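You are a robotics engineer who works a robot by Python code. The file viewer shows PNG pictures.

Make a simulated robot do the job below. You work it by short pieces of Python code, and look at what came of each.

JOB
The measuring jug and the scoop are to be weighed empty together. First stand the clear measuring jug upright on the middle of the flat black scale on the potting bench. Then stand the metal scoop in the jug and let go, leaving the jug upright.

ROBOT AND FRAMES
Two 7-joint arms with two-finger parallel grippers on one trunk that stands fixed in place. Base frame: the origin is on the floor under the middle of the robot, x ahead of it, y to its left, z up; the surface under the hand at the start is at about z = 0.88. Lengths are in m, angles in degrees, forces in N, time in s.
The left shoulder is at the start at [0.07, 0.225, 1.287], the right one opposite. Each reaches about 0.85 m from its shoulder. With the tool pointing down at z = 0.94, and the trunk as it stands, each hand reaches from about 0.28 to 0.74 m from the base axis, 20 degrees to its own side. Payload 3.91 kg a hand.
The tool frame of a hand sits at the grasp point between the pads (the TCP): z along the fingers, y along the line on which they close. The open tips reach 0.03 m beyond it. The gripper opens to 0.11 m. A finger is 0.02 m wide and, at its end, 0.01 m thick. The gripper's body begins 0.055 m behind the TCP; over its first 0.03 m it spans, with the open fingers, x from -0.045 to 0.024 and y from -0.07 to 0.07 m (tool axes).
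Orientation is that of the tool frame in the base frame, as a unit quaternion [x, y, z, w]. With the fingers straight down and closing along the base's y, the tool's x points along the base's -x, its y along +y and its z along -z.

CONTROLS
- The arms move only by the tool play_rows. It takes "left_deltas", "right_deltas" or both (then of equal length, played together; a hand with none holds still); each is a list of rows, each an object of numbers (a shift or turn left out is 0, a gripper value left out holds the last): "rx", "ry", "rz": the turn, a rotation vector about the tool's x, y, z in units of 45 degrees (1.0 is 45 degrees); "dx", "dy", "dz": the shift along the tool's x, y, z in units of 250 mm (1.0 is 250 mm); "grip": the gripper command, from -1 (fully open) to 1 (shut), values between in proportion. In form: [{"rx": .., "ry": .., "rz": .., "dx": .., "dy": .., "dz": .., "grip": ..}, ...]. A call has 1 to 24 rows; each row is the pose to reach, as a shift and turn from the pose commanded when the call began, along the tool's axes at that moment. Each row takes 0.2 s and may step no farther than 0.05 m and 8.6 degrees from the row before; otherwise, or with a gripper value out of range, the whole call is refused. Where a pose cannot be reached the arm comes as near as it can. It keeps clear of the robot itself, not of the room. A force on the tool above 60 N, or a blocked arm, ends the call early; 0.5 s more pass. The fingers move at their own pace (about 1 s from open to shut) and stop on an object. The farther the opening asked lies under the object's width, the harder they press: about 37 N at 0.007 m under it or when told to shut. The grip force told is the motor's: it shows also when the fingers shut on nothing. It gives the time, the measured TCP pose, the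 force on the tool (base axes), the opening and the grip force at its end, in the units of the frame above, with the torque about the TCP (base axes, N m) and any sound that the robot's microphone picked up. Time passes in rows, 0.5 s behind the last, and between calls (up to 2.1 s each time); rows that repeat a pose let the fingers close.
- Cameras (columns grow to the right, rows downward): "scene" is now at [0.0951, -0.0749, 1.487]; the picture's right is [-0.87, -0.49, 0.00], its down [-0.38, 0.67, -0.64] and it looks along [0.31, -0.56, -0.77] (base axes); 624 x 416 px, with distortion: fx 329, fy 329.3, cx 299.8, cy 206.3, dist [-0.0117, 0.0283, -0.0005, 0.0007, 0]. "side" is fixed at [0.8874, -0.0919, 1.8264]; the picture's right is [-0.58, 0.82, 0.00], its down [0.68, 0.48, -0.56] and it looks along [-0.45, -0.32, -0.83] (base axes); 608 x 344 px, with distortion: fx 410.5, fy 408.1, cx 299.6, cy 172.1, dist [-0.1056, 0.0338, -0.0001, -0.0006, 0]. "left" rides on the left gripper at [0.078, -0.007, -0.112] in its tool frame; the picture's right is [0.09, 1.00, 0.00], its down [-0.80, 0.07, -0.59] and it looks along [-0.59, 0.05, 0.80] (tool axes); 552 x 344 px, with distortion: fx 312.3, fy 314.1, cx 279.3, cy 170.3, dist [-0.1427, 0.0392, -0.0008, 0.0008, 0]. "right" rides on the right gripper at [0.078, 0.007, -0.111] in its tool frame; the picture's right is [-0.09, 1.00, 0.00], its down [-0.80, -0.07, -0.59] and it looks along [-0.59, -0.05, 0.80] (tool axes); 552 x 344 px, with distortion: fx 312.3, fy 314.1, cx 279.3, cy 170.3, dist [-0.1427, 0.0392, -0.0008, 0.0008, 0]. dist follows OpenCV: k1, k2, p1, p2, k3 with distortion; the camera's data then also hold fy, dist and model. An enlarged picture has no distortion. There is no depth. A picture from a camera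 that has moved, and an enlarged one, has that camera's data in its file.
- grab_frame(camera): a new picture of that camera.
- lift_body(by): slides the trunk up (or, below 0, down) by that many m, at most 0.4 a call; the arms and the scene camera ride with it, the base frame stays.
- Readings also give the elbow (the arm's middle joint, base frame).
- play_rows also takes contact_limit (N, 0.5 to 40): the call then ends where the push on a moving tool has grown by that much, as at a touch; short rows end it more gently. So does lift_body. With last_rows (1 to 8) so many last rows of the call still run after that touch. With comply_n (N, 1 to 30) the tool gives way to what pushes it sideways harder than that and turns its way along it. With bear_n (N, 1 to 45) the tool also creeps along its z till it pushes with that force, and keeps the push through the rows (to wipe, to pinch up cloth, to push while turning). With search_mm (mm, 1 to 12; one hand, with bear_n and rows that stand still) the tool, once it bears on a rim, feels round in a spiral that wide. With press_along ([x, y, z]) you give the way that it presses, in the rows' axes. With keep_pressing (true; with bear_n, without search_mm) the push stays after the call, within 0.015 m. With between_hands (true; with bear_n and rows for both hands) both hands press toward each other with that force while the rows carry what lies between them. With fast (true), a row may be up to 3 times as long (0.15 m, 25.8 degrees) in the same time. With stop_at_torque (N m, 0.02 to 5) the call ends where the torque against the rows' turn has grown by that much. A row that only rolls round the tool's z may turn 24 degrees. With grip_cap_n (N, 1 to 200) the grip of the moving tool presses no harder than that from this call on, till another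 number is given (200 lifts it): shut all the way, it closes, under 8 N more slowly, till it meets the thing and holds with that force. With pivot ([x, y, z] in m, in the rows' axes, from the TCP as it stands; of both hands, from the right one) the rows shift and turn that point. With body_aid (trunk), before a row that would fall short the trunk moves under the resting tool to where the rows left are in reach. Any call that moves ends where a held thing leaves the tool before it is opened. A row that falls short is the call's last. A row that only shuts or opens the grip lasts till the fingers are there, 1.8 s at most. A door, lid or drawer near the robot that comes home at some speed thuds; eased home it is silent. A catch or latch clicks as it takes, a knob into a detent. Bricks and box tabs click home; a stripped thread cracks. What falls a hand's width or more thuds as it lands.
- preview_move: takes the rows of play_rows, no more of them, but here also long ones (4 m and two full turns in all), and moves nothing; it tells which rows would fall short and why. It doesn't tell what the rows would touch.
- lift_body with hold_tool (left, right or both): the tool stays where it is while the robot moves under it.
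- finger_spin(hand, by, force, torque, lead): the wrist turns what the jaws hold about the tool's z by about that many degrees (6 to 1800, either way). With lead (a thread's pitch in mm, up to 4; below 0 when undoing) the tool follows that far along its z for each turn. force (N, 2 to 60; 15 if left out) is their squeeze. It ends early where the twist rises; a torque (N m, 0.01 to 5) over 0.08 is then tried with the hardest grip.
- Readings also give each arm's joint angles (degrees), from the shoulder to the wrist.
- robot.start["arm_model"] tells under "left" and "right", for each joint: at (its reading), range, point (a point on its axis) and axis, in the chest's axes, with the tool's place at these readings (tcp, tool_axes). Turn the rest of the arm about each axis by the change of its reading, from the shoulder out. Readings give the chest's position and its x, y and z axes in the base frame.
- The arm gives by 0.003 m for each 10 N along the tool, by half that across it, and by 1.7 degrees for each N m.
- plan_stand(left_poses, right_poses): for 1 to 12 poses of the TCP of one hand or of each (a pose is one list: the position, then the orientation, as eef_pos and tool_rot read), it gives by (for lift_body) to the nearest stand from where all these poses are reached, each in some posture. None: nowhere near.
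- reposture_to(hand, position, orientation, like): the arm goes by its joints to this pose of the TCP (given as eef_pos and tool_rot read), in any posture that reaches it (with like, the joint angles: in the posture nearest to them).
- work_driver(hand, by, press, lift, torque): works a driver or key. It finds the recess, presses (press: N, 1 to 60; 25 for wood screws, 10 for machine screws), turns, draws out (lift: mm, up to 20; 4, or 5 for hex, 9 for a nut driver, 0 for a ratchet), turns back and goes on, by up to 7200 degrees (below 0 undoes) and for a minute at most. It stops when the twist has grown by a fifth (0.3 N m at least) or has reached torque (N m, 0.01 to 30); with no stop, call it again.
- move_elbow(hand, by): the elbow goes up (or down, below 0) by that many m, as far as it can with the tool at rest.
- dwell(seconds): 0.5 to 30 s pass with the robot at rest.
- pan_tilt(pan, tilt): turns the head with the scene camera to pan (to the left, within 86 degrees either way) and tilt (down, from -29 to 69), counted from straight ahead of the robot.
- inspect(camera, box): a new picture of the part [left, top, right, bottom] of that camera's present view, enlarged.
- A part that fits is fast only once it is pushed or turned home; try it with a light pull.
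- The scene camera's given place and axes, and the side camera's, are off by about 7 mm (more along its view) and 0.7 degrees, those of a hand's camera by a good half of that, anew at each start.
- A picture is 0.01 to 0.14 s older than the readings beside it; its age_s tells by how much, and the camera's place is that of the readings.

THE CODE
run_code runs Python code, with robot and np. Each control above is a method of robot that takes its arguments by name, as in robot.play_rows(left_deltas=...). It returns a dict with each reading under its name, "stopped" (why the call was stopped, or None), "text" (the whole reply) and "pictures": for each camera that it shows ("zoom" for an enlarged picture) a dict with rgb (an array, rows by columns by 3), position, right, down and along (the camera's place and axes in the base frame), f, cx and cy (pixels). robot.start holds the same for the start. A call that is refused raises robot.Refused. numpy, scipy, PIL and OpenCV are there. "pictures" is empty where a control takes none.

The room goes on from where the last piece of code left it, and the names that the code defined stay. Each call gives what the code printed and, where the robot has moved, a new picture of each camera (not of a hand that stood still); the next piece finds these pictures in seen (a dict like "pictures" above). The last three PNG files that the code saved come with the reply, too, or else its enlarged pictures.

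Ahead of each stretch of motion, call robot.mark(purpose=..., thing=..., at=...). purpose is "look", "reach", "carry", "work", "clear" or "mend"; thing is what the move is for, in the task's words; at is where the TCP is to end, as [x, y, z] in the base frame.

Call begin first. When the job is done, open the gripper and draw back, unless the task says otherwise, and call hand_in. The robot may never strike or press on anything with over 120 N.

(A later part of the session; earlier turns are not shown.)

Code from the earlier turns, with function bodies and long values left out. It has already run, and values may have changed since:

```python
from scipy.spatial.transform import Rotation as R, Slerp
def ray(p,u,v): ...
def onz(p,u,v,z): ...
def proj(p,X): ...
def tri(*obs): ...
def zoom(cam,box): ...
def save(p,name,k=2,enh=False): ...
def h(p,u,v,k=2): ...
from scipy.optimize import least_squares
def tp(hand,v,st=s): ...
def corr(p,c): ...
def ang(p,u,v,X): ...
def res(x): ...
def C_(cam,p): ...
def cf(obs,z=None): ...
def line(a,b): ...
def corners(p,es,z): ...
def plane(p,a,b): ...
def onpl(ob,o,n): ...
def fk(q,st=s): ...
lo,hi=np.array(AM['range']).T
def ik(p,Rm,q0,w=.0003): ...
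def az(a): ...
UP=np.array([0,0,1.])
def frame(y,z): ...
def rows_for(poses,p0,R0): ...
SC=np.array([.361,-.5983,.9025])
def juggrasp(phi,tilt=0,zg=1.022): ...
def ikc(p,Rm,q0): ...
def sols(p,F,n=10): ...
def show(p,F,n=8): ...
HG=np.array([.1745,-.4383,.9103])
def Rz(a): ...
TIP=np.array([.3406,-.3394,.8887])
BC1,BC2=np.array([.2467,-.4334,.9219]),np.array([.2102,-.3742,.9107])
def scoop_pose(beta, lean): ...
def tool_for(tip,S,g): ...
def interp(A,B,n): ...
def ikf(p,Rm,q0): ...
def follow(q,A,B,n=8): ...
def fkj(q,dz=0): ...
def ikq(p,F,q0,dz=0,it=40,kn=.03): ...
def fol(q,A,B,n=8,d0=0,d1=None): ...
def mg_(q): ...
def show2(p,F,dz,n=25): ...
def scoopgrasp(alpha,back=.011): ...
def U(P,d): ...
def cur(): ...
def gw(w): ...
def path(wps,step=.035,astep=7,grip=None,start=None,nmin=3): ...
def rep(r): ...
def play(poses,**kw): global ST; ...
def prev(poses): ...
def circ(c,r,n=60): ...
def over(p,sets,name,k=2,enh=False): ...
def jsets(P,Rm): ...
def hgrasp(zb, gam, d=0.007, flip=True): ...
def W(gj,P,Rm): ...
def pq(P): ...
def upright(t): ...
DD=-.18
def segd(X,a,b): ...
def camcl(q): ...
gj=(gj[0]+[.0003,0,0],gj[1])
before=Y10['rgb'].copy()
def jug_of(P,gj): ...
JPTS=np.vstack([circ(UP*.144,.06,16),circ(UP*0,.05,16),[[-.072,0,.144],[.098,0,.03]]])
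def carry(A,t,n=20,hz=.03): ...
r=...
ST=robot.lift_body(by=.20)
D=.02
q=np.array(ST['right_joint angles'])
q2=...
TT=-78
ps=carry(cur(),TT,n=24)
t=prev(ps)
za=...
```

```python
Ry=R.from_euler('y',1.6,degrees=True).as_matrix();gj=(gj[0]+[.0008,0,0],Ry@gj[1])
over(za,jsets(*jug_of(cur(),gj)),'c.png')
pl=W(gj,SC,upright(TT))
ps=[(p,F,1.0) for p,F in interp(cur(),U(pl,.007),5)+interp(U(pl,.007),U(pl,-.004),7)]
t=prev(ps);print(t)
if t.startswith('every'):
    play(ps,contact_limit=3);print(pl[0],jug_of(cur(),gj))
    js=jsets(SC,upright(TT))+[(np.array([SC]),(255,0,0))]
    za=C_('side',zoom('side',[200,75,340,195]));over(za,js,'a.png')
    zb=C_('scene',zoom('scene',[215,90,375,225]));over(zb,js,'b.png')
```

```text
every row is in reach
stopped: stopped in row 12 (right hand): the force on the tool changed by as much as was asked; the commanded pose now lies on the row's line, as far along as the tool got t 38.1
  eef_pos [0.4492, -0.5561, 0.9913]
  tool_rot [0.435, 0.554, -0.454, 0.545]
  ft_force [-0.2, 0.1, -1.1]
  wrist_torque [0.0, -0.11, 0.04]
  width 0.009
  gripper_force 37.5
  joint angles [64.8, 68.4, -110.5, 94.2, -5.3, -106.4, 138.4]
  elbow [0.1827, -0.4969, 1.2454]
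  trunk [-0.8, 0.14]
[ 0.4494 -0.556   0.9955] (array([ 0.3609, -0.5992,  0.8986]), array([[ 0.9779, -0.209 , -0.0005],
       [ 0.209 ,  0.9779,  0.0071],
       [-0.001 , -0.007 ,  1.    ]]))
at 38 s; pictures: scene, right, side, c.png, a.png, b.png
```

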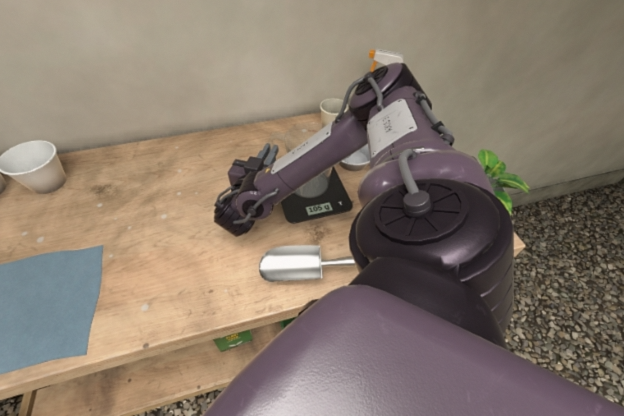

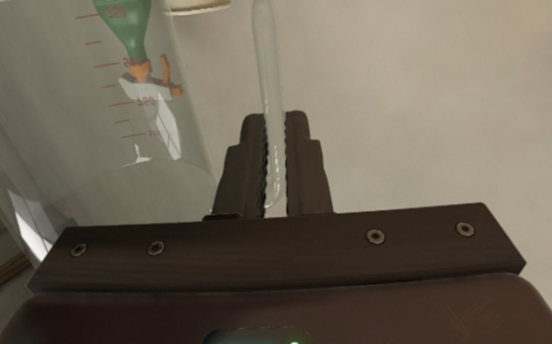

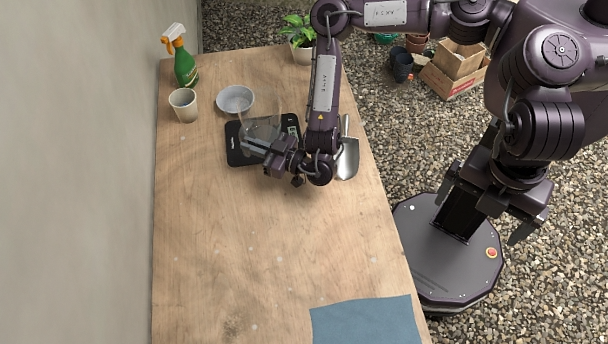

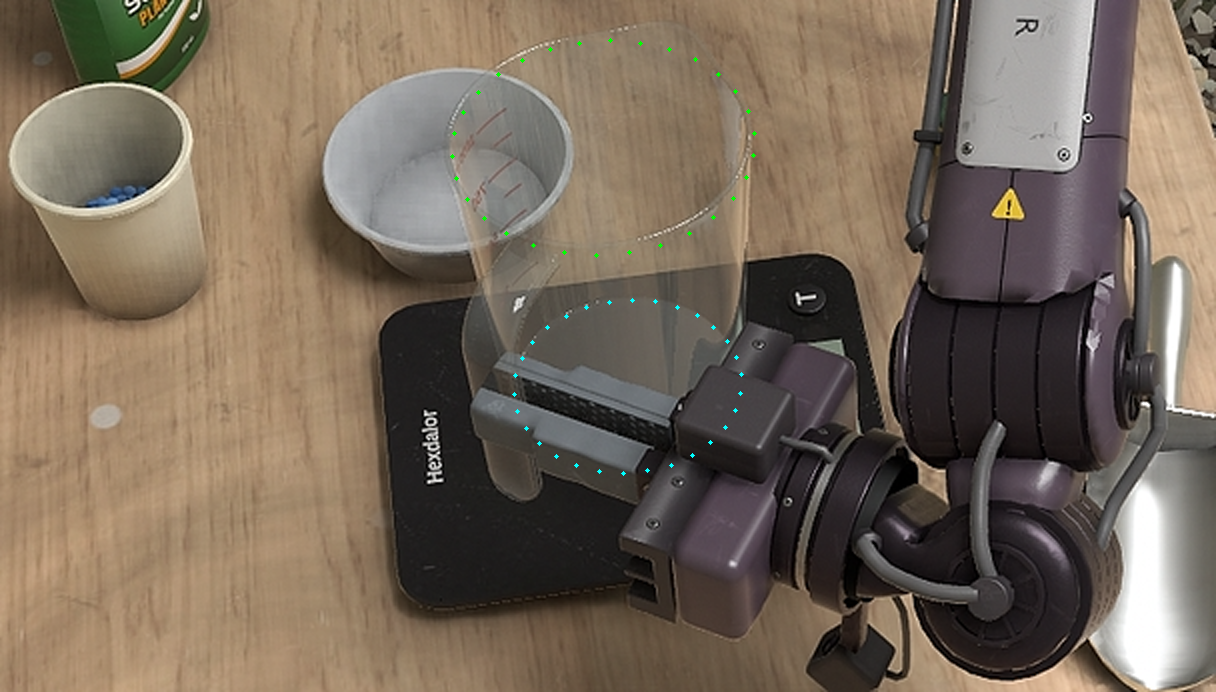

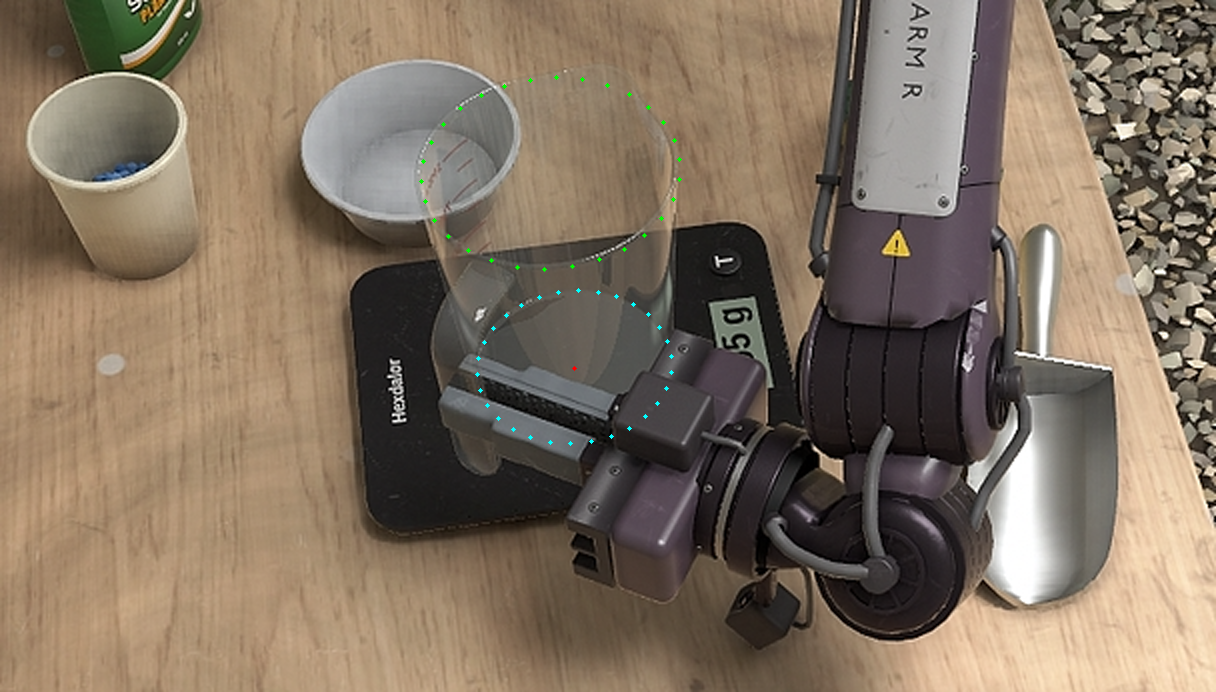

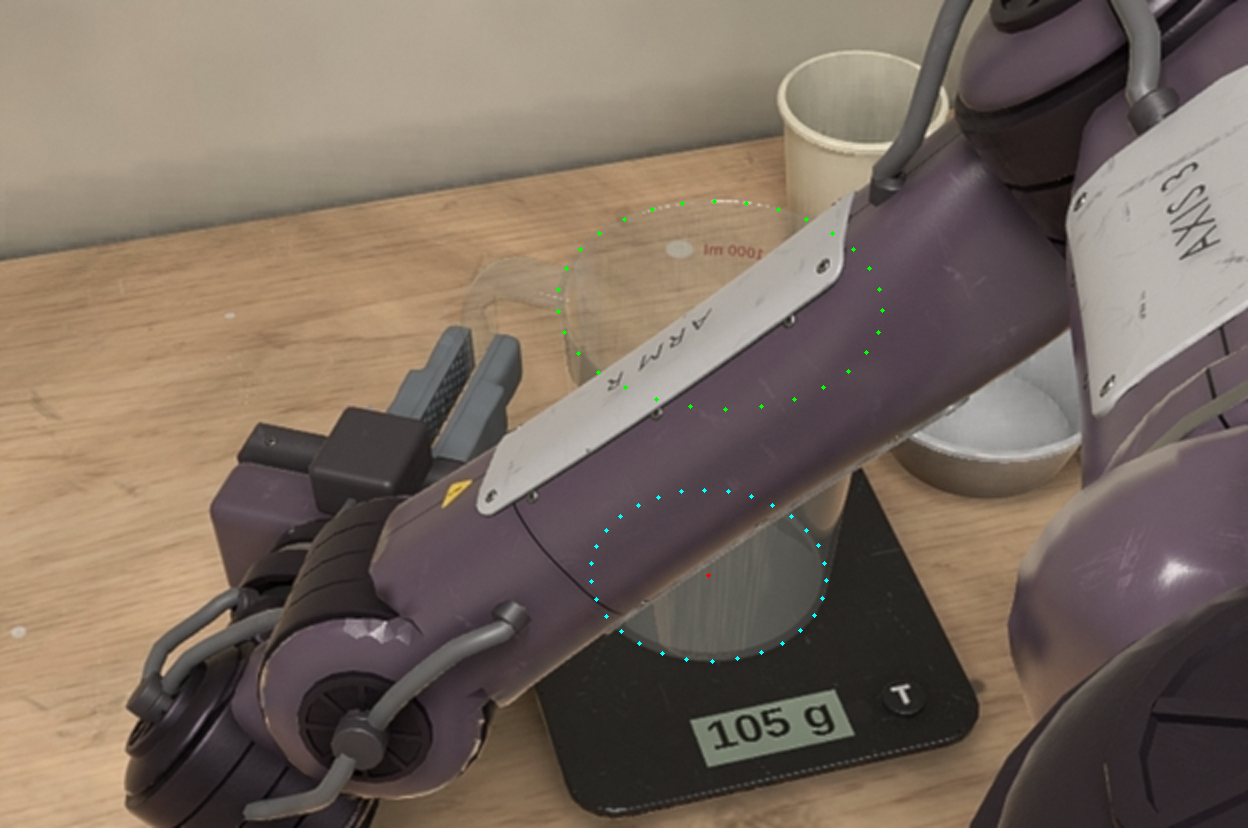

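```python
A=cur();ret=(A[0]-A[1][:,2]*.04+UP*.008+az(TT+90)*.002,A[1])
ps=path([ret],step=.012,grip=gw(.027));t=prev(ps);print(t)
if t.startswith('every'):
    robot.mark(purpose='clear',thing='clear measuring jug',at=ret[0].tolist())
    r=play([(*A,gw(.027))])
    if r['right_width']>.022: play(ps)
    js=jsets(SC,upright(TT))+[(np.array([SC]),(255,0,0))]
    za=C_('side',zoom('side',[200,75,340,195]));over(za,js,'a.png')
    zb=C_('scene',zoom('scene',[215,90,375,225]));over(zb,js,'b.png')
    zc=C_('scene',zoom('scene',[250,225,370,300]));over(zc,[(np.array([TIP,BC1,BC2,HG,[.2185,-.4124,.905]]),(255,0,0))],'c.png')
```

```text
every row is in reach
stopped: None t 38.9
  eef_pos [0.4489, -0.5556, 0.991]
  tool_rot [0.438, 0.554, -0.452, 0.545]
  ft_force [0.7, -0.6, 0.0]
  wrist_torque [-0.01, 0.01, -0.02]
  width 0.0269
  gripper_force 0.0
  joint angles [64.7, 68.5, -110.4, 94.4, -5.0, -106.4, 138.6]
  elbow [0.1827, -0.4969, 1.2454]
  trunk [-0.8, 0.14]
stopped: None t 40.4
  eef_pos [0.4429, -0.5187, 1.0005]
  tool_rot [0.435, 0.556, -0.454, 0.543]
  ft_force [0.5, 0.4, 0.2]
  wrist_torque [0.01, 0.02, 0.0]
  width 0.0269
  gripper_force 0.1
  joint angles [63.6, 67.5, -108.5, 99.4, -4.3, -112.5, 136.4]
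  elbow [0.1868, -0.495, 1.2418]
  trunk [-0.8, 0.14]
at 40 s; pictures: scene, right, side, a.png, b.png, c.png
```

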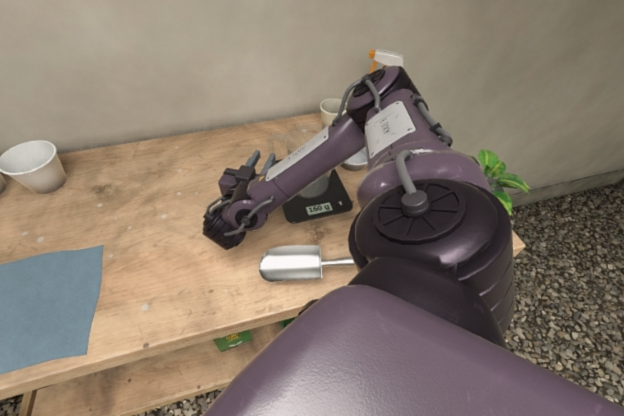

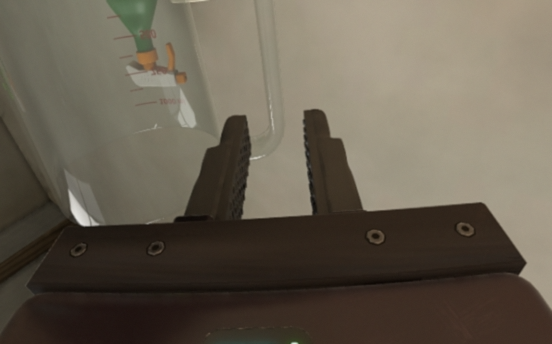

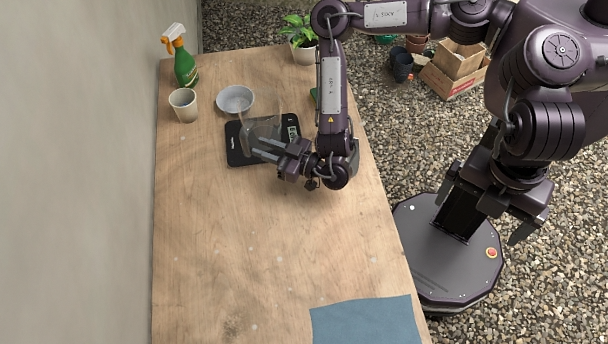

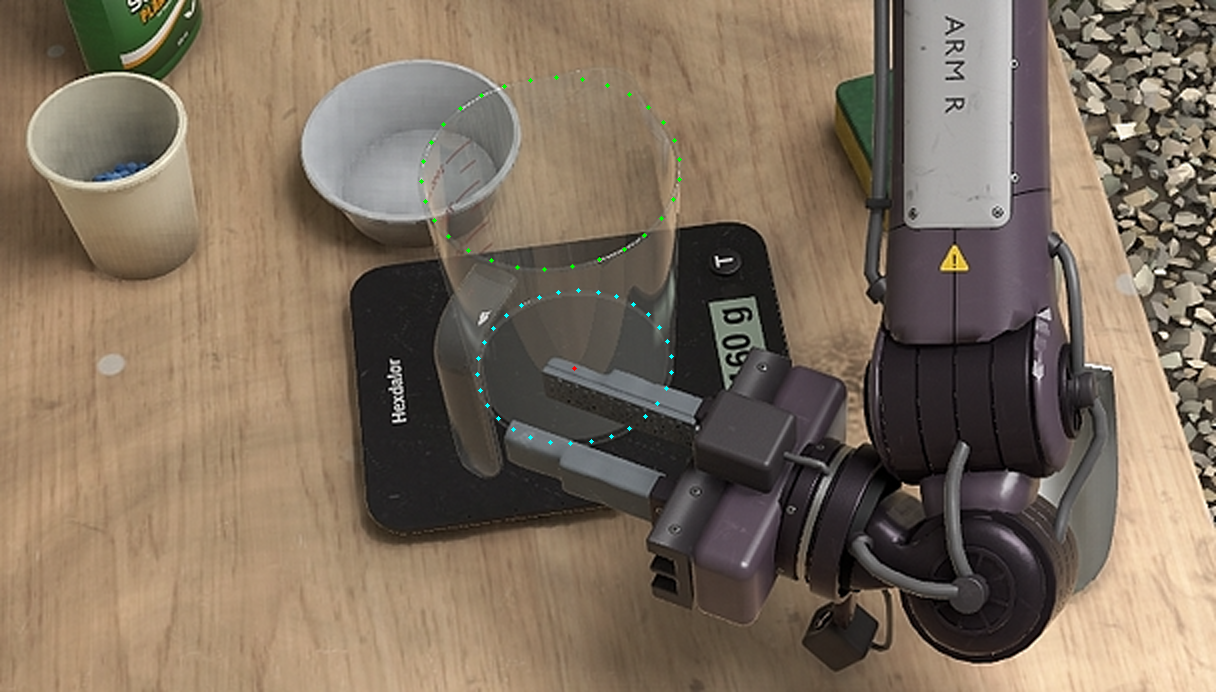

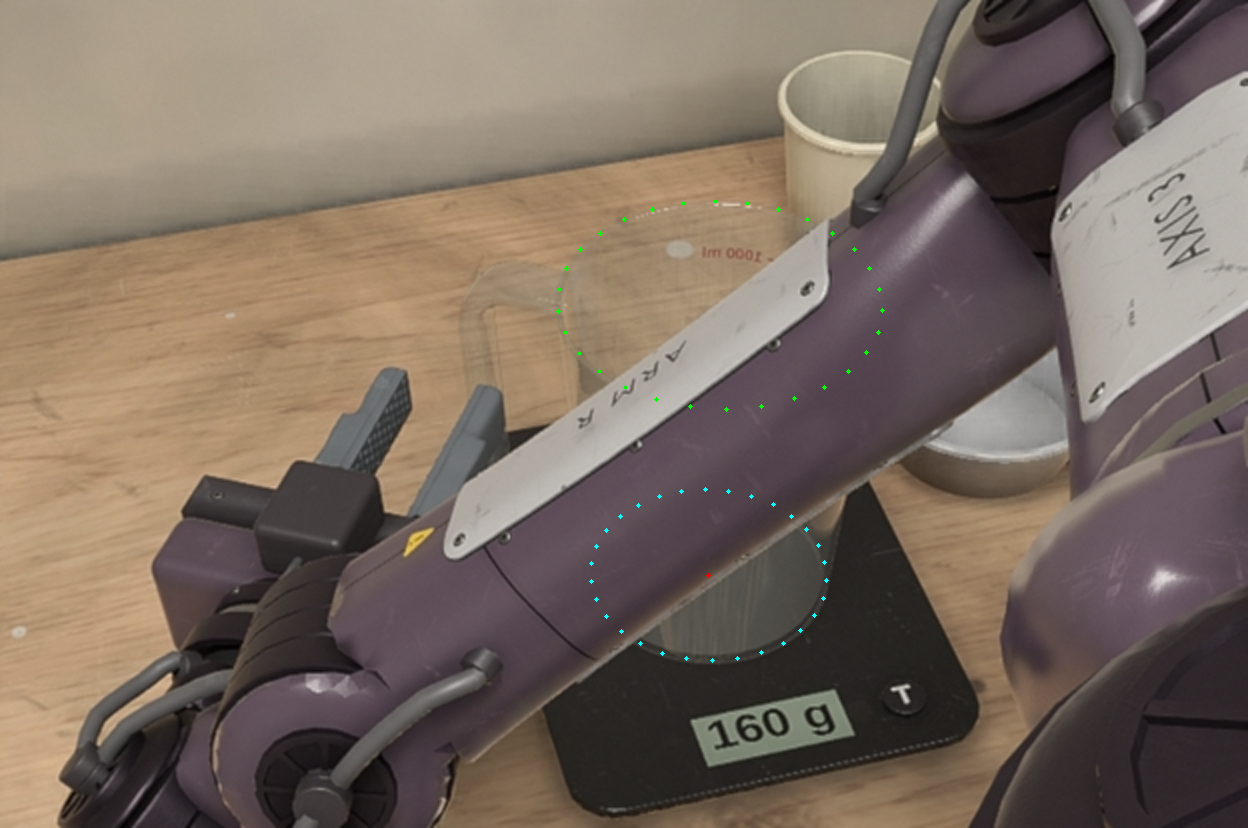

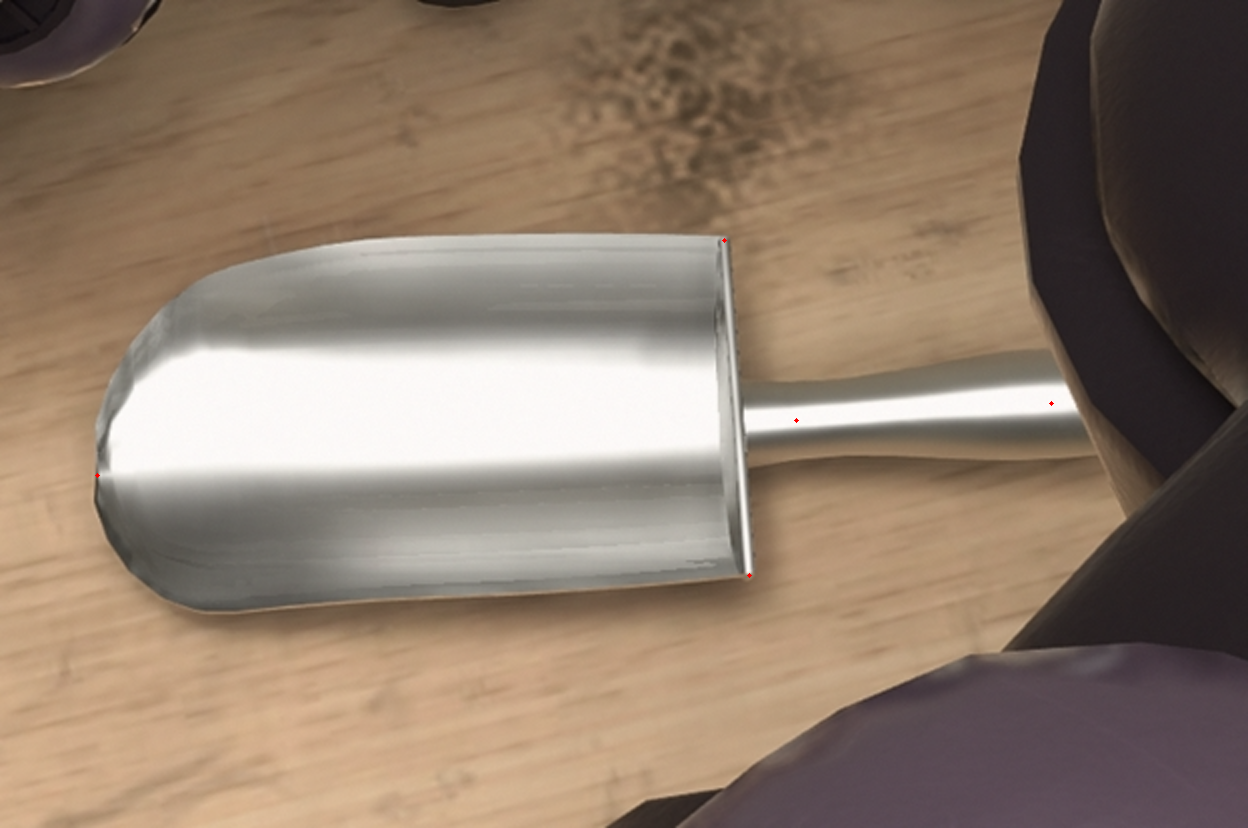

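```python
q0=np.array(ST['right_joint angles']);A=cur()
for lift in (.10,.13):
    D=.02+lift;A1=U(A,lift)
    for al in (35,42):
        sg=scoopgrasp(al);pre=(sg[0]-sg[1][:,2]*.03+UP*.035,sg[1])
        m=interp(A1,pre,10);via=(np.array([.30,-.45,1.08]),m[4][1])
        q,i=fol(q0,A1,via,10,D);q,i2=fol(q,via,pre,10,D);q,j=fol(q,pre,sg,3,D);print('lift',lift,'al',al,np.round(q),i,i2,j)
        up=(sg[0]+np.array([.02,-.01,.1]),sg[1]);q2,j=fol(q,sg,up,3,D)
        for be in (95,105,115,125):
            fin=tool_for(SC+UP*.004,scoop_pose(be,8),sg);ab=tool_for(SC+UP*.17,scoop_pose(be,0),sg);out=(fin[0]-fin[1][:,2]*.05+UP*.03,fin[1])
            q,i=fol(q2,up,ab,16,D);qq,j=fol(q,ab,fin,8,D);q3,k=fol(qq,fin,out,3,D)
            print('    beta',be,np.round(q),i,np.round(qq),j,k,prev([U(p,-lift) for p in (via,pre,sg,up,ab,fin,out)])[:130])
```

```text
lift 0.1 al 35 [  55.   54. -146.  128.  -83. -107.  171.] (0.064, 1, 16) (0.194, 1, 5) (0.199, 1, 3)
    beta 95 [-25. 143.  -2. 117. -81. -10.  49.] (0.206, 1, 131) [-65. 146.  11. 108. -83. -21.  75.] (0.017, 1, 6) (0.034, 1, 6) right hand would fall short: row 1, 2, 3, 4, 5, 6, 7 (row 1: joint 3, 7 at its end (1 is at the shoulder); short by 0.076 m and 28
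    beta 105 [-16. 138.  -6. 124. -79. -20.  42.] (0.207, 1, 136) [-65. 146.   7. 114. -79. -32.  76.] (0.008, 1, 7) (0.024, 1, 6) right hand would fall short: row 1, 2, 3, 4, 5, 6, 7 (row 1: joint 3, 7 at its end (1 is at the shoulder); short by 0.076 m and 28
    beta 115 [  0. 128. -15. 129. -79. -32.  28.] (0.424, 1, 139) [-65. 142.   4. 119. -79. -46.  75.] (0.004, 1, 9) (0.015, 1, 6) right hand would fall short: row 1, 2, 3, 4, 5, 6 (row 1: joint 3, 7 at its end (1 is at the shoulder); short by 0.076 m and 28.0 
    beta 125 [ 44. 114. -45. 133. -81. -44.   2.] (0.402, 1, 154) [ -1. 103. -46. 126. -32. -79. -10.] (0.0, 7, 17) (0.001, 4, 25) right hand would fall short: row 1, 2, 3, 4, 5, 6, 7 (row 1: joint 3, 7 at its end (1 is at the shoulder); short by 0.076 m and 28
lift 0.1 al 42 [  53.   54. -146.  127.  -83. -114.  171.] (0.071, 1, 15) (0.204, 1, 4) (0.21, 1, 3)
    beta 95 [-18. 140.  -3. 116. -79.  -6.  42.] (0.221, 1, 136) [-63. 144.  10. 108. -77. -20.  71.] (0.0, 3, 6) (0.008, 1, 5) right hand would fall short: row 1, 2, 3, 4, 5, 6, 7 (row 1: joint 3, 7 at its end (1 is at the shoulder); short by 0.08 m and 29.
    beta 105 [ -8. 133.  -8. 122. -78. -16.  33.] (0.238, 1, 139) [-60. 140.   7. 115. -76. -33.  67.] (0.0, 6, 7) (0.0, 1, 4) right hand would fall short: row 1, 2, 3, 4, 5, 6, 7 (row 1: joint 3, 7 at its end (1 is at the shoulder); short by 0.08 m and 29.
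    beta 115 [ 169.  146. -142.  131.   -4. -106. -129.] (0.446, 1, 224) [ 118.  115. -146.  126.  -25.  -82.  -47.] (0.009, 1, 19) (0.008, 1, 37) right hand would fall short: row 1, 2, 3, 4, 5, 6, 7 (row 1: joint 3, 7 at its end (1 is at the shoulder); short by 0.08 m and 29.
    beta 125 [ 50. 113. -46. 130. -82. -35.  -3.] (0.425, 1, 165) [ 25. 103. -66. 127. -38. -70. -12.] (0.0, 6, 11) (0.002, 1, 61) right hand would fall short: row 1, 2, 3, 4, 5, 6, 7 (row 1: joint 3, 7 at its end (1 is at the shoulder); short by 0.08 m and 29.
lift 0.13 al 35 [  53.   50. -146.  124.  -83. -106.  171.] (0.066, 1, 14) (0.197, 1, 4) (0.206, 1, 3)
    beta 95 [-30. 142.  -1. 116. -81. -13.  52.] (0.208, 1, 131) [-65. 146.   8. 108. -75. -22.  73.] (0.034, 1, 6) (0.035, 1, 5) right hand would fall short: row 1, 2, 3, 4, 5, 6, 7 (row 1: joint 3, 7 at its end (1 is at the shoulder); short by 0.079 m and 28
    beta 105 [-22. 136.  -5. 123. -79. -24.  45.] (0.21, 1, 135) [-65. 146.   4. 113. -73. -32.  73.] (0.027, 1, 7) (0.028, 1, 6) right hand would fall short: row 1, 2, 3, 4, 5, 6, 7 (row 1: joint 3, 7 at its end (1 is at the shoulder); short by 0.079 m and 28
    beta 115 [ -5. 123. -14. 128. -80. -37.  30.] (0.392, 1, 137) [-65. 123.  13. 116. -83. -58.  60.] (0.023, 1, 17) (0.021, 1, 13) right hand would fall short: row 1, 2, 3, 4, 5, 6, 7 (row 1: joint 3, 7 at its end (1 is at the shoulder); short by 0.079 m and 28
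    beta 125 [ 60. 109. -64. 132. -81. -51.  -1.] (0.385, 1, 156) [-22. 102. -36. 123.  -4. -80. -28.] (0.0, 7, 27) (0.0, 8, 13) right hand would fall short: row 1, 2, 3, 4, 5, 6 (row 1: joint 3, 7 at its end (1 is at the shoulder); short by 0.079 m and 28.0 
lift 0.13 al 42 [  49.   46. -146.  119.  -72. -110.  171.] (0.073, 1, 12) (0.208, 1, 4) (0.214, 1, 4)
    beta 95 [-23. 137.  -2. 115. -79. -10.  45.] (0.224, 1, 135) [-65. 146.   7. 107. -71. -20.  71.] (0.012, 1, 6) (0.005, 1, 6) right hand would fall short: row 1, 2, 3, 4, 5, 6, 7 (row 1: joint 3, 7 at its end (1 is at the shoulder); short by 0.083 m and 29
    beta 105 [-13. 129.  -7. 122. -79. -20.  35.] (0.244, 1, 140) [-65. 146.   3. 113. -67. -30.  71.] (0.004, 1, 8) (0.0, 1, 7) right hand would fall short: row 1, 2, 3, 4, 5, 6, 7 (row 1: joint 3, 7 at its end (1 is at the shoulder); short by 0.083 m and 29
    beta 115 [  9. 116. -19. 126. -82. -32.  19.] (0.429, 1, 150) [-64. 126.  10. 116. -75. -53.  56.] (0.0, 2, 11) (0.0, 1, 6) right hand would fall short: row 1, 2, 3, 4, 5, 6, 7 (row 1: joint 3, 7 at its end (1 is at the shoulder); short by 0.083 m and 29
    beta 125 [ 64. 109. -63. 129. -83. -42.  -5.] (0.408, 1, 167) [ 31. 100. -79. 124. -16. -72. -29.] (0.0, 6, 15) (0.001, 7, 30) right hand would fall short: row 1, 2, 3, 4, 5, 6, 7 (row 1: joint 3, 7 at its end (1 is at the shoulder); short by 0.083 m and 29
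at 40 s; pictures: scene, side
```

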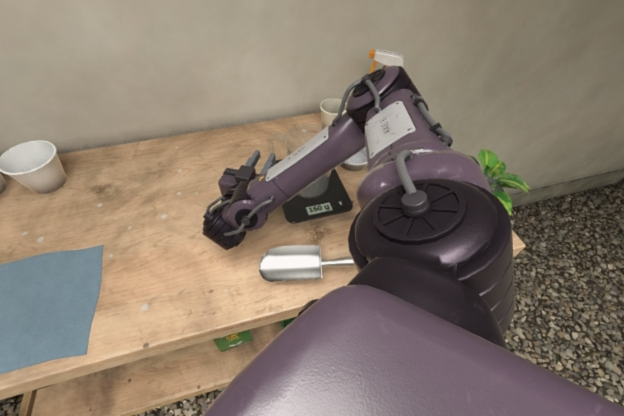

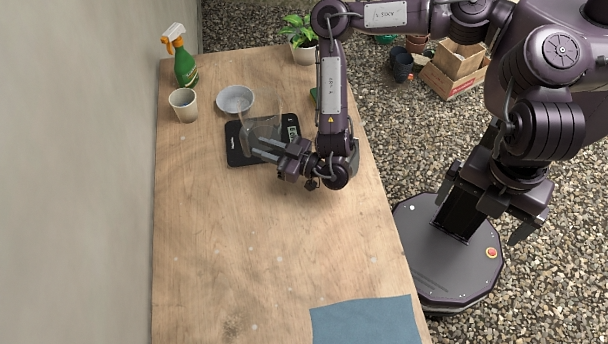

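```python
HP=np.array([[x_,y_,z_] for x_ in(-.01,.01) for y_ in(-.04,0,.04) for z_ in(.03,0,-.03)]+[[x_,y_,z_] for x_ in(-.045,.024) for y_ in(-.07,0,.07) for z_ in(-.055,-.1)]+[[.1,-.006,-.12],[.1,.02,-.12],[.085,0,-.1],[.06,0,-.12]])
def jugcl(X):
    r=np.linalg.norm(X[:,:2]-SC[:2],axis=1);a=np.degrees(np.arctan2(X[:,1]-SC[1],X[:,0]-SC[0]))
    rr=np.where(np.abs(a-12)<15,.1,.06)+np.where(np.abs((a-192+180)%360-180)<30,.012,0)
    return np.hypot(np.maximum(r-rr,0),np.maximum(X[:,2]-1.047,0)).min()
lift=.08;D=.02+lift;A1=U(A,lift);al=43
sg=scoopgrasp(al);pre=(sg[0]-sg[1][:,2]*.03+UP*.035,sg[1])
qp,e=ikq(*pre,[10,100,-105,110,40,18,58],D);print(np.round(qp),e)
off=A1[0]-fkj(q0,D)[0];print(off)
for u in np.linspace(0,1,13):
    q=q0+(qp-q0)*u;p,F,P,_=fkj(q,D);X=HP@F.T+p
    print(np.round(p,3),np.round(F[:,2],2),'jug',round(jugcl(X),3),'zmin',round(X[:,2].min(),3),'w6',np.round(P[5],2))
```

```text
[   7.  107. -110.  110.   48.   22.   59.] 0.00012438376061528887
[ 0.0046 -0.0033 -0.0043]
[ 0.438 -0.515  1.085] [ 0.21 -0.98  0.01] jug 0.029 zmin 0.983 w6 [ 0.4  -0.33  1.08]
[ 0.42  -0.529  1.036] [ 0.27 -0.95 -0.16] jug 0.0 zmin 0.954 w6 [ 0.37 -0.35  1.07]
[ 0.399 -0.537  0.992] [ 0.32 -0.89 -0.31] jug 0.0 zmin 0.933 w6 [ 0.34 -0.37  1.05]
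[ 0.375 -0.54   0.956] [ 0.37 -0.81 -0.45] jug 0.0 zmin 0.919 w6 [ 0.3  -0.38  1.04]
[ 0.35  -0.539  0.927] [ 0.41 -0.72 -0.56] jug 0.0 zmin 0.89 w6 [ 0.27 -0.4   1.03]
[ 0.324 -0.534  0.906] [ 0.45 -0.6  -0.66] jug 0.0 zmin 0.868 w6 [ 0.24 -0.42  1.03]
[ 0.298 -0.527  0.894] [ 0.49 -0.48 -0.73] jug 0.002 zmin 0.856 w6 [ 0.21 -0.44  1.03]
[ 0.273 -0.518  0.89 ] [ 0.53 -0.35 -0.78] jug 0.023 zmin 0.853 w6 [ 0.17 -0.45  1.04]
[ 0.248 -0.507  0.894] [ 0.56 -0.21 -0.8 ] jug 0.045 zmin 0.858 w6 [ 0.14 -0.47  1.05]
[ 0.223 -0.495  0.905] [ 0.58 -0.07 -0.81] jug 0.067 zmin 0.871 w6 [ 0.11 -0.48  1.06]
[ 0.199 -0.482  0.922] [ 0.6   0.07 -0.8 ] jug 0.093 zmin 0.891 w6 [ 0.09 -0.49  1.07]
[ 0.175 -0.467  0.946] [ 0.6   0.21 -0.77] jug 0.116 zmin 0.916 w6 [ 0.06 -0.51  1.09]
[ 0.15  -0.452  0.975] [ 0.59  0.35 -0.73] jug 0.137 zmin 0.947 w6 [ 0.04 -0.52  1.11]
at 40 s; pictures: none, as the robot has not moved
```

```python
def jugd(X):
    r=np.linalg.norm(X[:,:2]-SC[:2],axis=1)-.062;zz=X[:,2]-1.047
    d=np.where((r>0)|(zz>0),np.hypot(np.maximum(r,0),np.maximum(zz,0)),np.maximum(r,zz))
    r2=np.linalg.norm(X[:,:2]-(SC+az(12)*.085)[:2],axis=1)-.015
    return np.minimum(d,np.hypot(np.maximum(r2,0),np.maximum(X[:,2]-1.04,0)))
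N=20;us=np.linspace(0,1,N+1)
def qpath(c,us): return q0+np.outer(us,qp-q0)+np.stack([np.sin(np.pi*k*us) for k in (1,2,3)],1)@c.reshape(3,7)
def cost(c):
    Q=qpath(c,us);r=[np.diff(Q,axis=0).ravel()*.03];Ps=[]
    for u,q in zip(us,Q):
        p,F,P,_=fkj(q,D);p=p+off*(1-u);X=HP@F.T+p;Ps.append(p)
        r.append(np.maximum(min(.045,.025+u*.12)-jugd(X),0)*150);r.append(np.maximum(.95-X[:,2],0)*100);r.append(np.maximum(min(18,2+u*100)-np.minimum(q-lo,hi-q),0)*.1)
    r.append(np.diff(Ps,axis=0).ravel()*25)
    return np.concatenate(r)
so_=least_squares(cost,np.zeros(21),max_nfev=40,diff_step=None);c=so_.x
n=21;w=np.minimum(1,np.minimum(np.arange(1,n+1),np.arange(n,0,-1))/3);uu=np.cumsum(w)/w.sum()
way=[]
for u,q in zip(uu,qpath(c,uu)):
    p,F,P,_=fkj(q,D);p=p+off*(1-u);F=R.from_matrix(F).as_matrix();X=HP@F.T+p;way.append((p,F,gw(.027+.021*min(1,u*1.5))))
    print(np.round(q),np.round(p,3),'jug',round(jugd(X).min(),3),'zmin',round(X[:,2].min(),3))
print(prev([U(p,-lift) for p in way+[sg]]))
up=(sg[0]+np.array([.02,-.01,.1]),sg[1])
for be in (100,110,120,130):
    fin=tool_for(SC+UP*.004,scoop_pose(be,8),sg);ab=tool_for(SC+UP*.17,scoop_pose(be,0),sg);out=(fin[0]-fin[1][:,2]*.05+UP*.03,fin[1])
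    print(be,prev([U(p,-lift) for p in way[2::3]+[sg,up,ab,fin,out]]))
```

```text
[  64.   68. -109.  101.   -6. -111.  136.] [ 0.445 -0.514  1.081] jug 0.026 zmin 0.982
[  66.   70. -109.  104.  -10. -108.  136.] [ 0.449 -0.505  1.081] jug 0.031 zmin 0.988
[  67.   72. -109.  109.  -15. -103.  136.] [ 0.45  -0.489  1.079] jug 0.038 zmin 0.996
[  67.   74. -108.  113.  -18.  -99.  135.] [ 0.445 -0.473  1.074] jug 0.043 zmin 1.002
[  65.   76. -106.  117.  -18.  -97.  135.] [ 0.436 -0.46   1.068] jug 0.047 zmin 1.006
[  62.   78. -104.  119.  -16.  -94.  134.] [ 0.423 -0.449  1.059] jug 0.051 zmin 1.007
[  57.   80. -102.  122.  -12.  -92.  133.] [ 0.407 -0.443  1.048] jug 0.049 zmin 1.006
[  52.   82. -100.  123.   -5.  -90.  130.] [ 0.388 -0.441  1.035] jug 0.047 zmin 1.003
[ 47.  85. -98. 125.   3. -86. 127.] [ 0.368 -0.444  1.02 ] jug 0.045 zmin 0.994
[ 41.  88. -98. 126.  11. -80. 123.] [ 0.348 -0.448  1.007] jug 0.045 zmin 0.98
[ 37.  92. -99. 127.  18. -72. 117.] [ 0.329 -0.454  0.996] jug 0.045 zmin 0.968
[  34.   96. -101.  127.   25.  -62.  110.] [ 0.311 -0.459  0.988] jug 0.046 zmin 0.96
[  31.  100. -103.  127.   30.  -51.  103.] [ 0.295 -0.462  0.984] jug 0.049 zmin 0.955
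[  29.  103. -106.  127.   34.  -38.   95.] [ 0.279 -0.462  0.983] jug 0.056 zmin 0.954
[  27.  106. -109.  126.   38.  -26.   88.] [ 0.261 -0.459  0.984] jug 0.065 zmin 0.954
[  24.  108. -111.  124.   40.  -14.   81.] [ 0.241 -0.455  0.984] jug 0.078 zmin 0.955
[  21.  109. -112.  122.   42.   -3.   74.] [ 0.22  -0.452  0.984] jug 0.093 zmin 0.955
[  17.  109. -112.  118.   44.    6.   69.] [ 0.198 -0.451  0.982] jug 0.109 zmin 0.953
[  12.  108. -112.  114.   46.   14.   64.] [ 0.175 -0.451  0.978] jug 0.121 zmin 0.95
[   9.  107. -111.  112.   47.   19.   61.] [ 0.159 -0.452  0.976] jug 0.13 zmin 0.947
[   7.  107. -110.  110.   48.   22.   59.] [ 0.15  -0.452  0.975] jug 0.135 zmin 0.947
every row is in reach
100 every row is in reach
110 every row is in reach
120 right hand would fall short: row 10, 11 (row 10: joint 3, 5 at its end (1 is at the shoulder); short by 0.234 m and 196.0 degrees; another posture of the arm reaches the last pose; with body_aid the robot looks for a place from which the rows are in reach)
130 right hand would fall short: row 10, 11, 12 (row 10: joint 3, 5 at its end (1 is at the shoulder); short by 0.201 m and 167.0 degrees; another posture of the arm reaches the last pose; with body_aid the robot looks for a place from which the rows are in reach)
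at 40 s; pictures: scene, side
```

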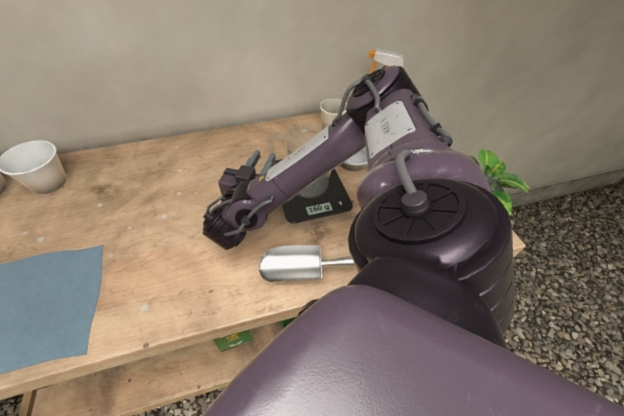

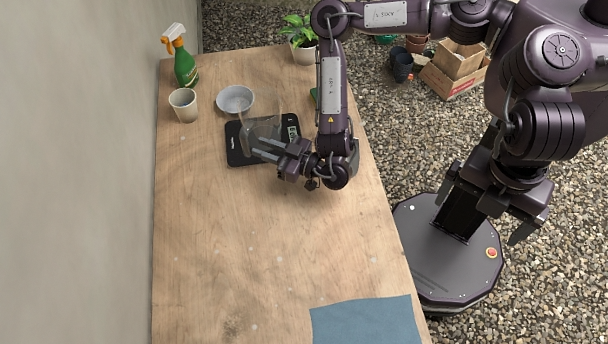

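```python
robot.mark(purpose='reach',thing='metal scoop',at=sg[0].tolist())
ST=robot.lift_body(by=lift);rep(ST)
qs,e=ikq(*sg,qp,D);P=fkj(qs,D)[2];print(np.round(qs),np.round(P[3:],3))
PC=np.array([-.0025,-.7083,.883])
za=C_('side',zoom('side',[260,0,370,125]));zb=C_('scene',zoom('scene',[430,130,560,270]))
st_=[(circ(PC+UP*.18,.1,24),(255,0,0)),(circ(PC,.04,12),(0,255,255))]
over(za,st_,'a.png');over(zb,st_,'b.png')
```

```text
stopped: None t 41.9
  eef_pos [0.4428, -0.517, 1.0783]
  tool_rot [0.435, 0.556, -0.454, 0.544]
  ft_force [-0.7, -0.9, 0.3]
  wrist_torque [0.0, -0.01, -0.01]
  width 0.0269
  gripper_force 0.1
  joint angles [63.4, 67.3, -108.5, 99.2, -4.2, -112.4, 136.5]
  elbow [0.1868, -0.4949, 1.3202]
  trunk [-0.88, 0.06]
[   9.   96. -109.  102.   47.   17.   60.] [[ 0.061 -0.525  1.398]
 [ 0.011 -0.512  1.117]
 [ 0.056 -0.508  1.057]
 [ 0.089 -0.489  1.017]]
at 42 s; pictures: scene, right, left, side, a.png, b.png
```

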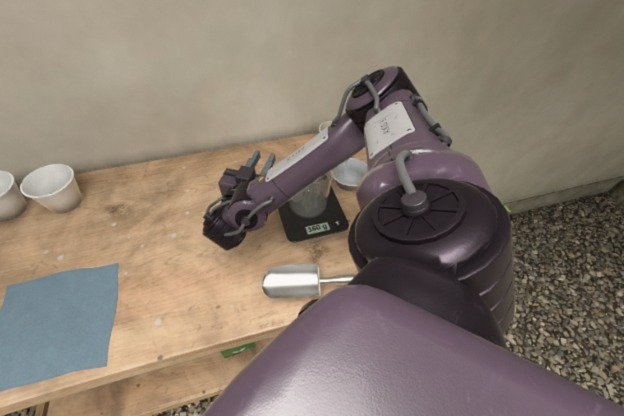

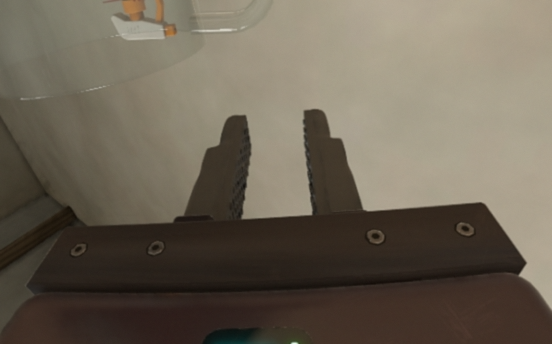

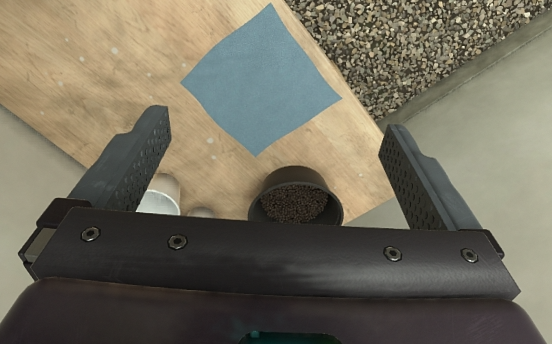

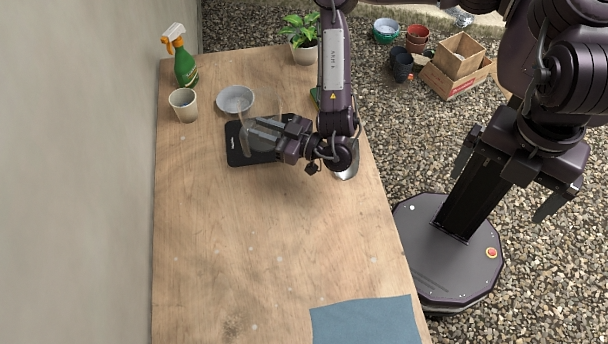

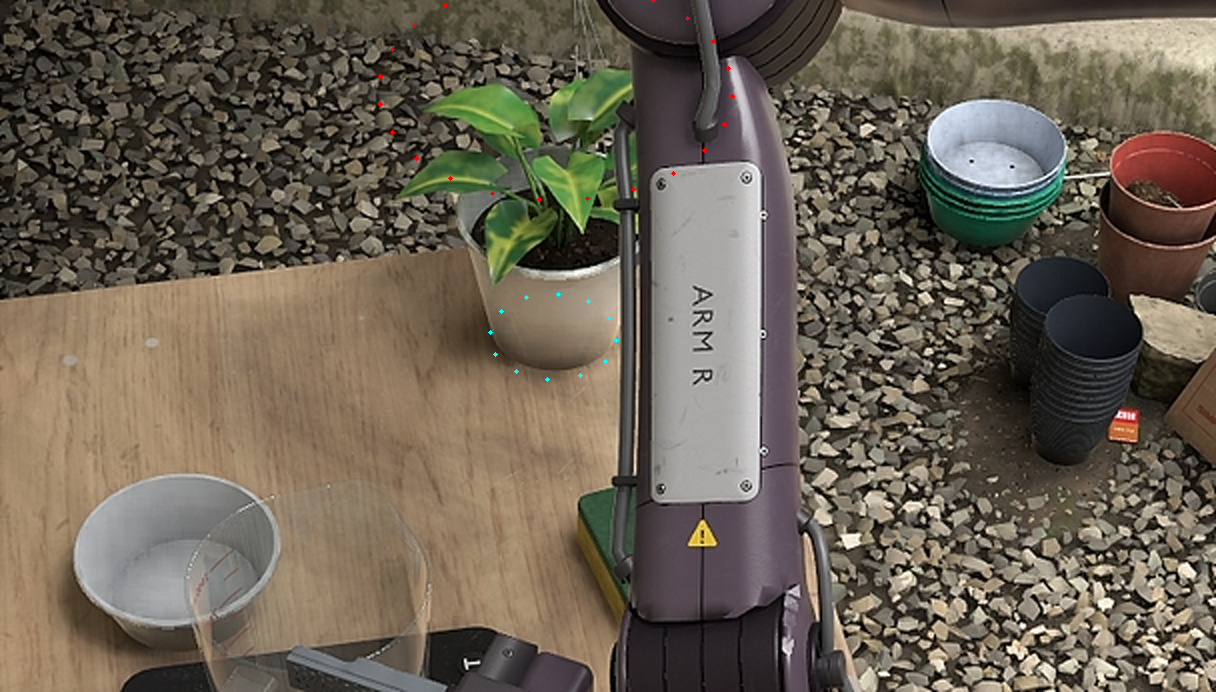

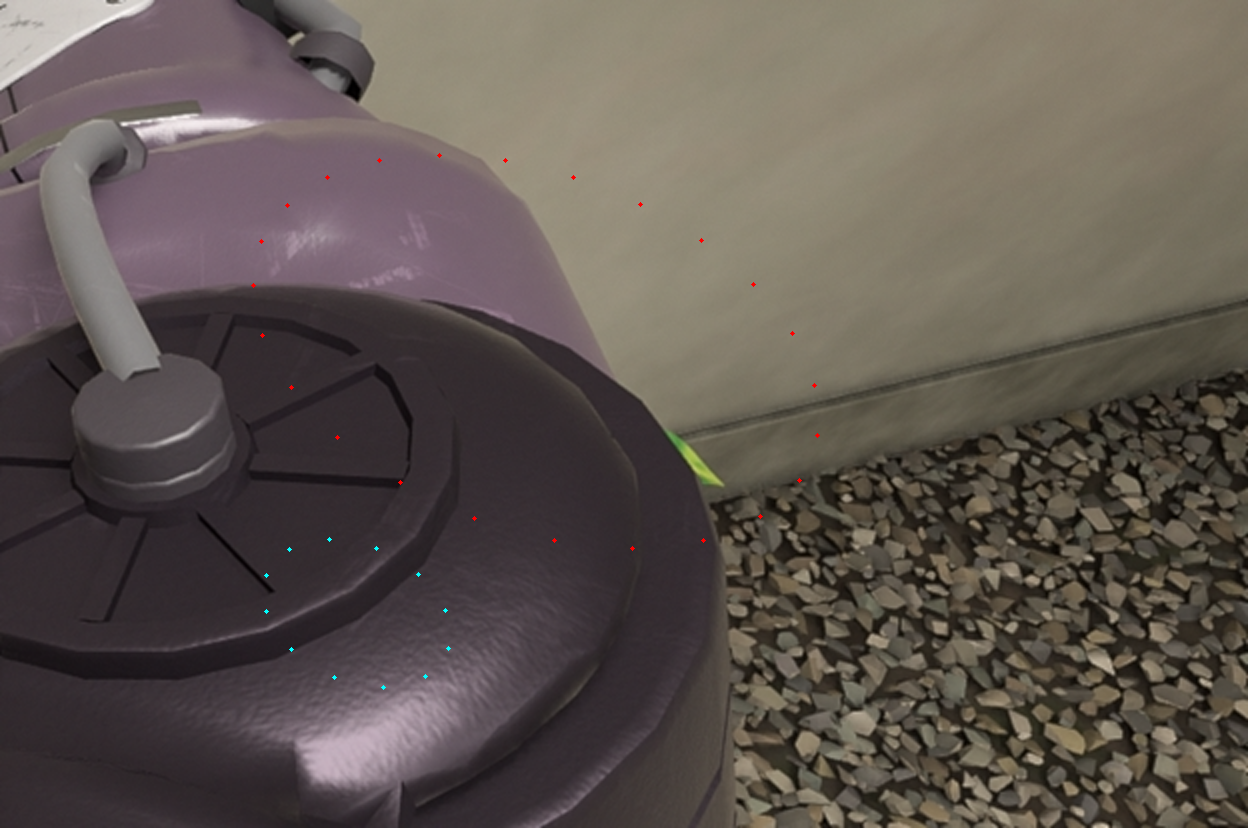

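```python
pre2=(sg[0]-sg[1][:,2]*.035+UP*.012,sg[1])
wp=[w_[:2] for w_ in way[1:-2]]+[pre2]
ps=path(wp,step=.03,astep=7.6);ps=[(p,F,gw(.027 if i<8 else .048)) for i,(p,F,_) in enumerate(ps)]
print(len(ps),[round(jugd(HP@F.T+p).min(),3) for p,F,_ in ps],[round((HP@F.T+p)[:,2].min(),3) for p,F,_ in ps])
t=prev(ps) if len(ps)<=24 else 'long';print(t)
if t.startswith('every'):
    play(ps);print(pre2[0])
    hs=[(np.array([TIP,BC1,BC2,HG,[.2185,-.4124,.905],[.1517,-.4514,.913]]),(255,0,0))]
    za=C_('right',robot.grab_frame(camera='right')['pictures']['right']);over(za,hs,'a.png')
    zb=C_('side',zoom('side',[295,70,400,190]));over(zb,hs,'b.png')
```

```text
22 [np.float64(0.026), np.float64(0.031), np.float64(0.037), np.float64(0.044), np.float64(0.049), np.float64(0.049), np.float64(0.047), np.float64(0.045), np.float64(0.045), np.float64(0.046), np.float64(0.048), np.float64(0.052), np.float64(0.057), np.float64(0.064), np.float64(0.072), np.float64(0.082), np.float64(0.092), np.float64(0.104), np.float64(0.114), np.float64(0.125), np.float64(0.133), np.float64(0.137)] [np.float64(0.981), np.float64(0.988), np.float64(0.995), np.float64(1.002), np.float64(1.007), np.float64(1.006), np.float64(1.003), np.float64(0.988), np.float64(0.972), np.float64(0.962), np.float64(0.956), np.float64(0.954), np.float64(0.954), np.float64(0.954), np.float64(0.955), np.float64(0.955), np.float64(0.955), np.float64(0.953), np.float64(0.952), np.float64(0.947), np.float64(0.935), np.float64(0.927)]
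every row is in reach
stopped: None t 47.4
  eef_pos [0.1479, -0.4543, 0.9548]
  tool_rot [-0.245, 0.897, 0.096, 0.354]
  ft_force [0.4, -0.2, 0.4]
  wrist_torque [0.01, -0.01, 0.03]
  width 0.0481
  gripper_force 0.0
  joint angles [32.8, 107.7, -129.5, 108.4, 39.3, 24.2, 54.3]
  elbow [0.0176, -0.5143, 1.4417]
  trunk [-0.88, 0.06]
[ 0.1475 -0.4542  0.9559]
at 47 s; pictures: scene, right, side, a.png, b.png
```

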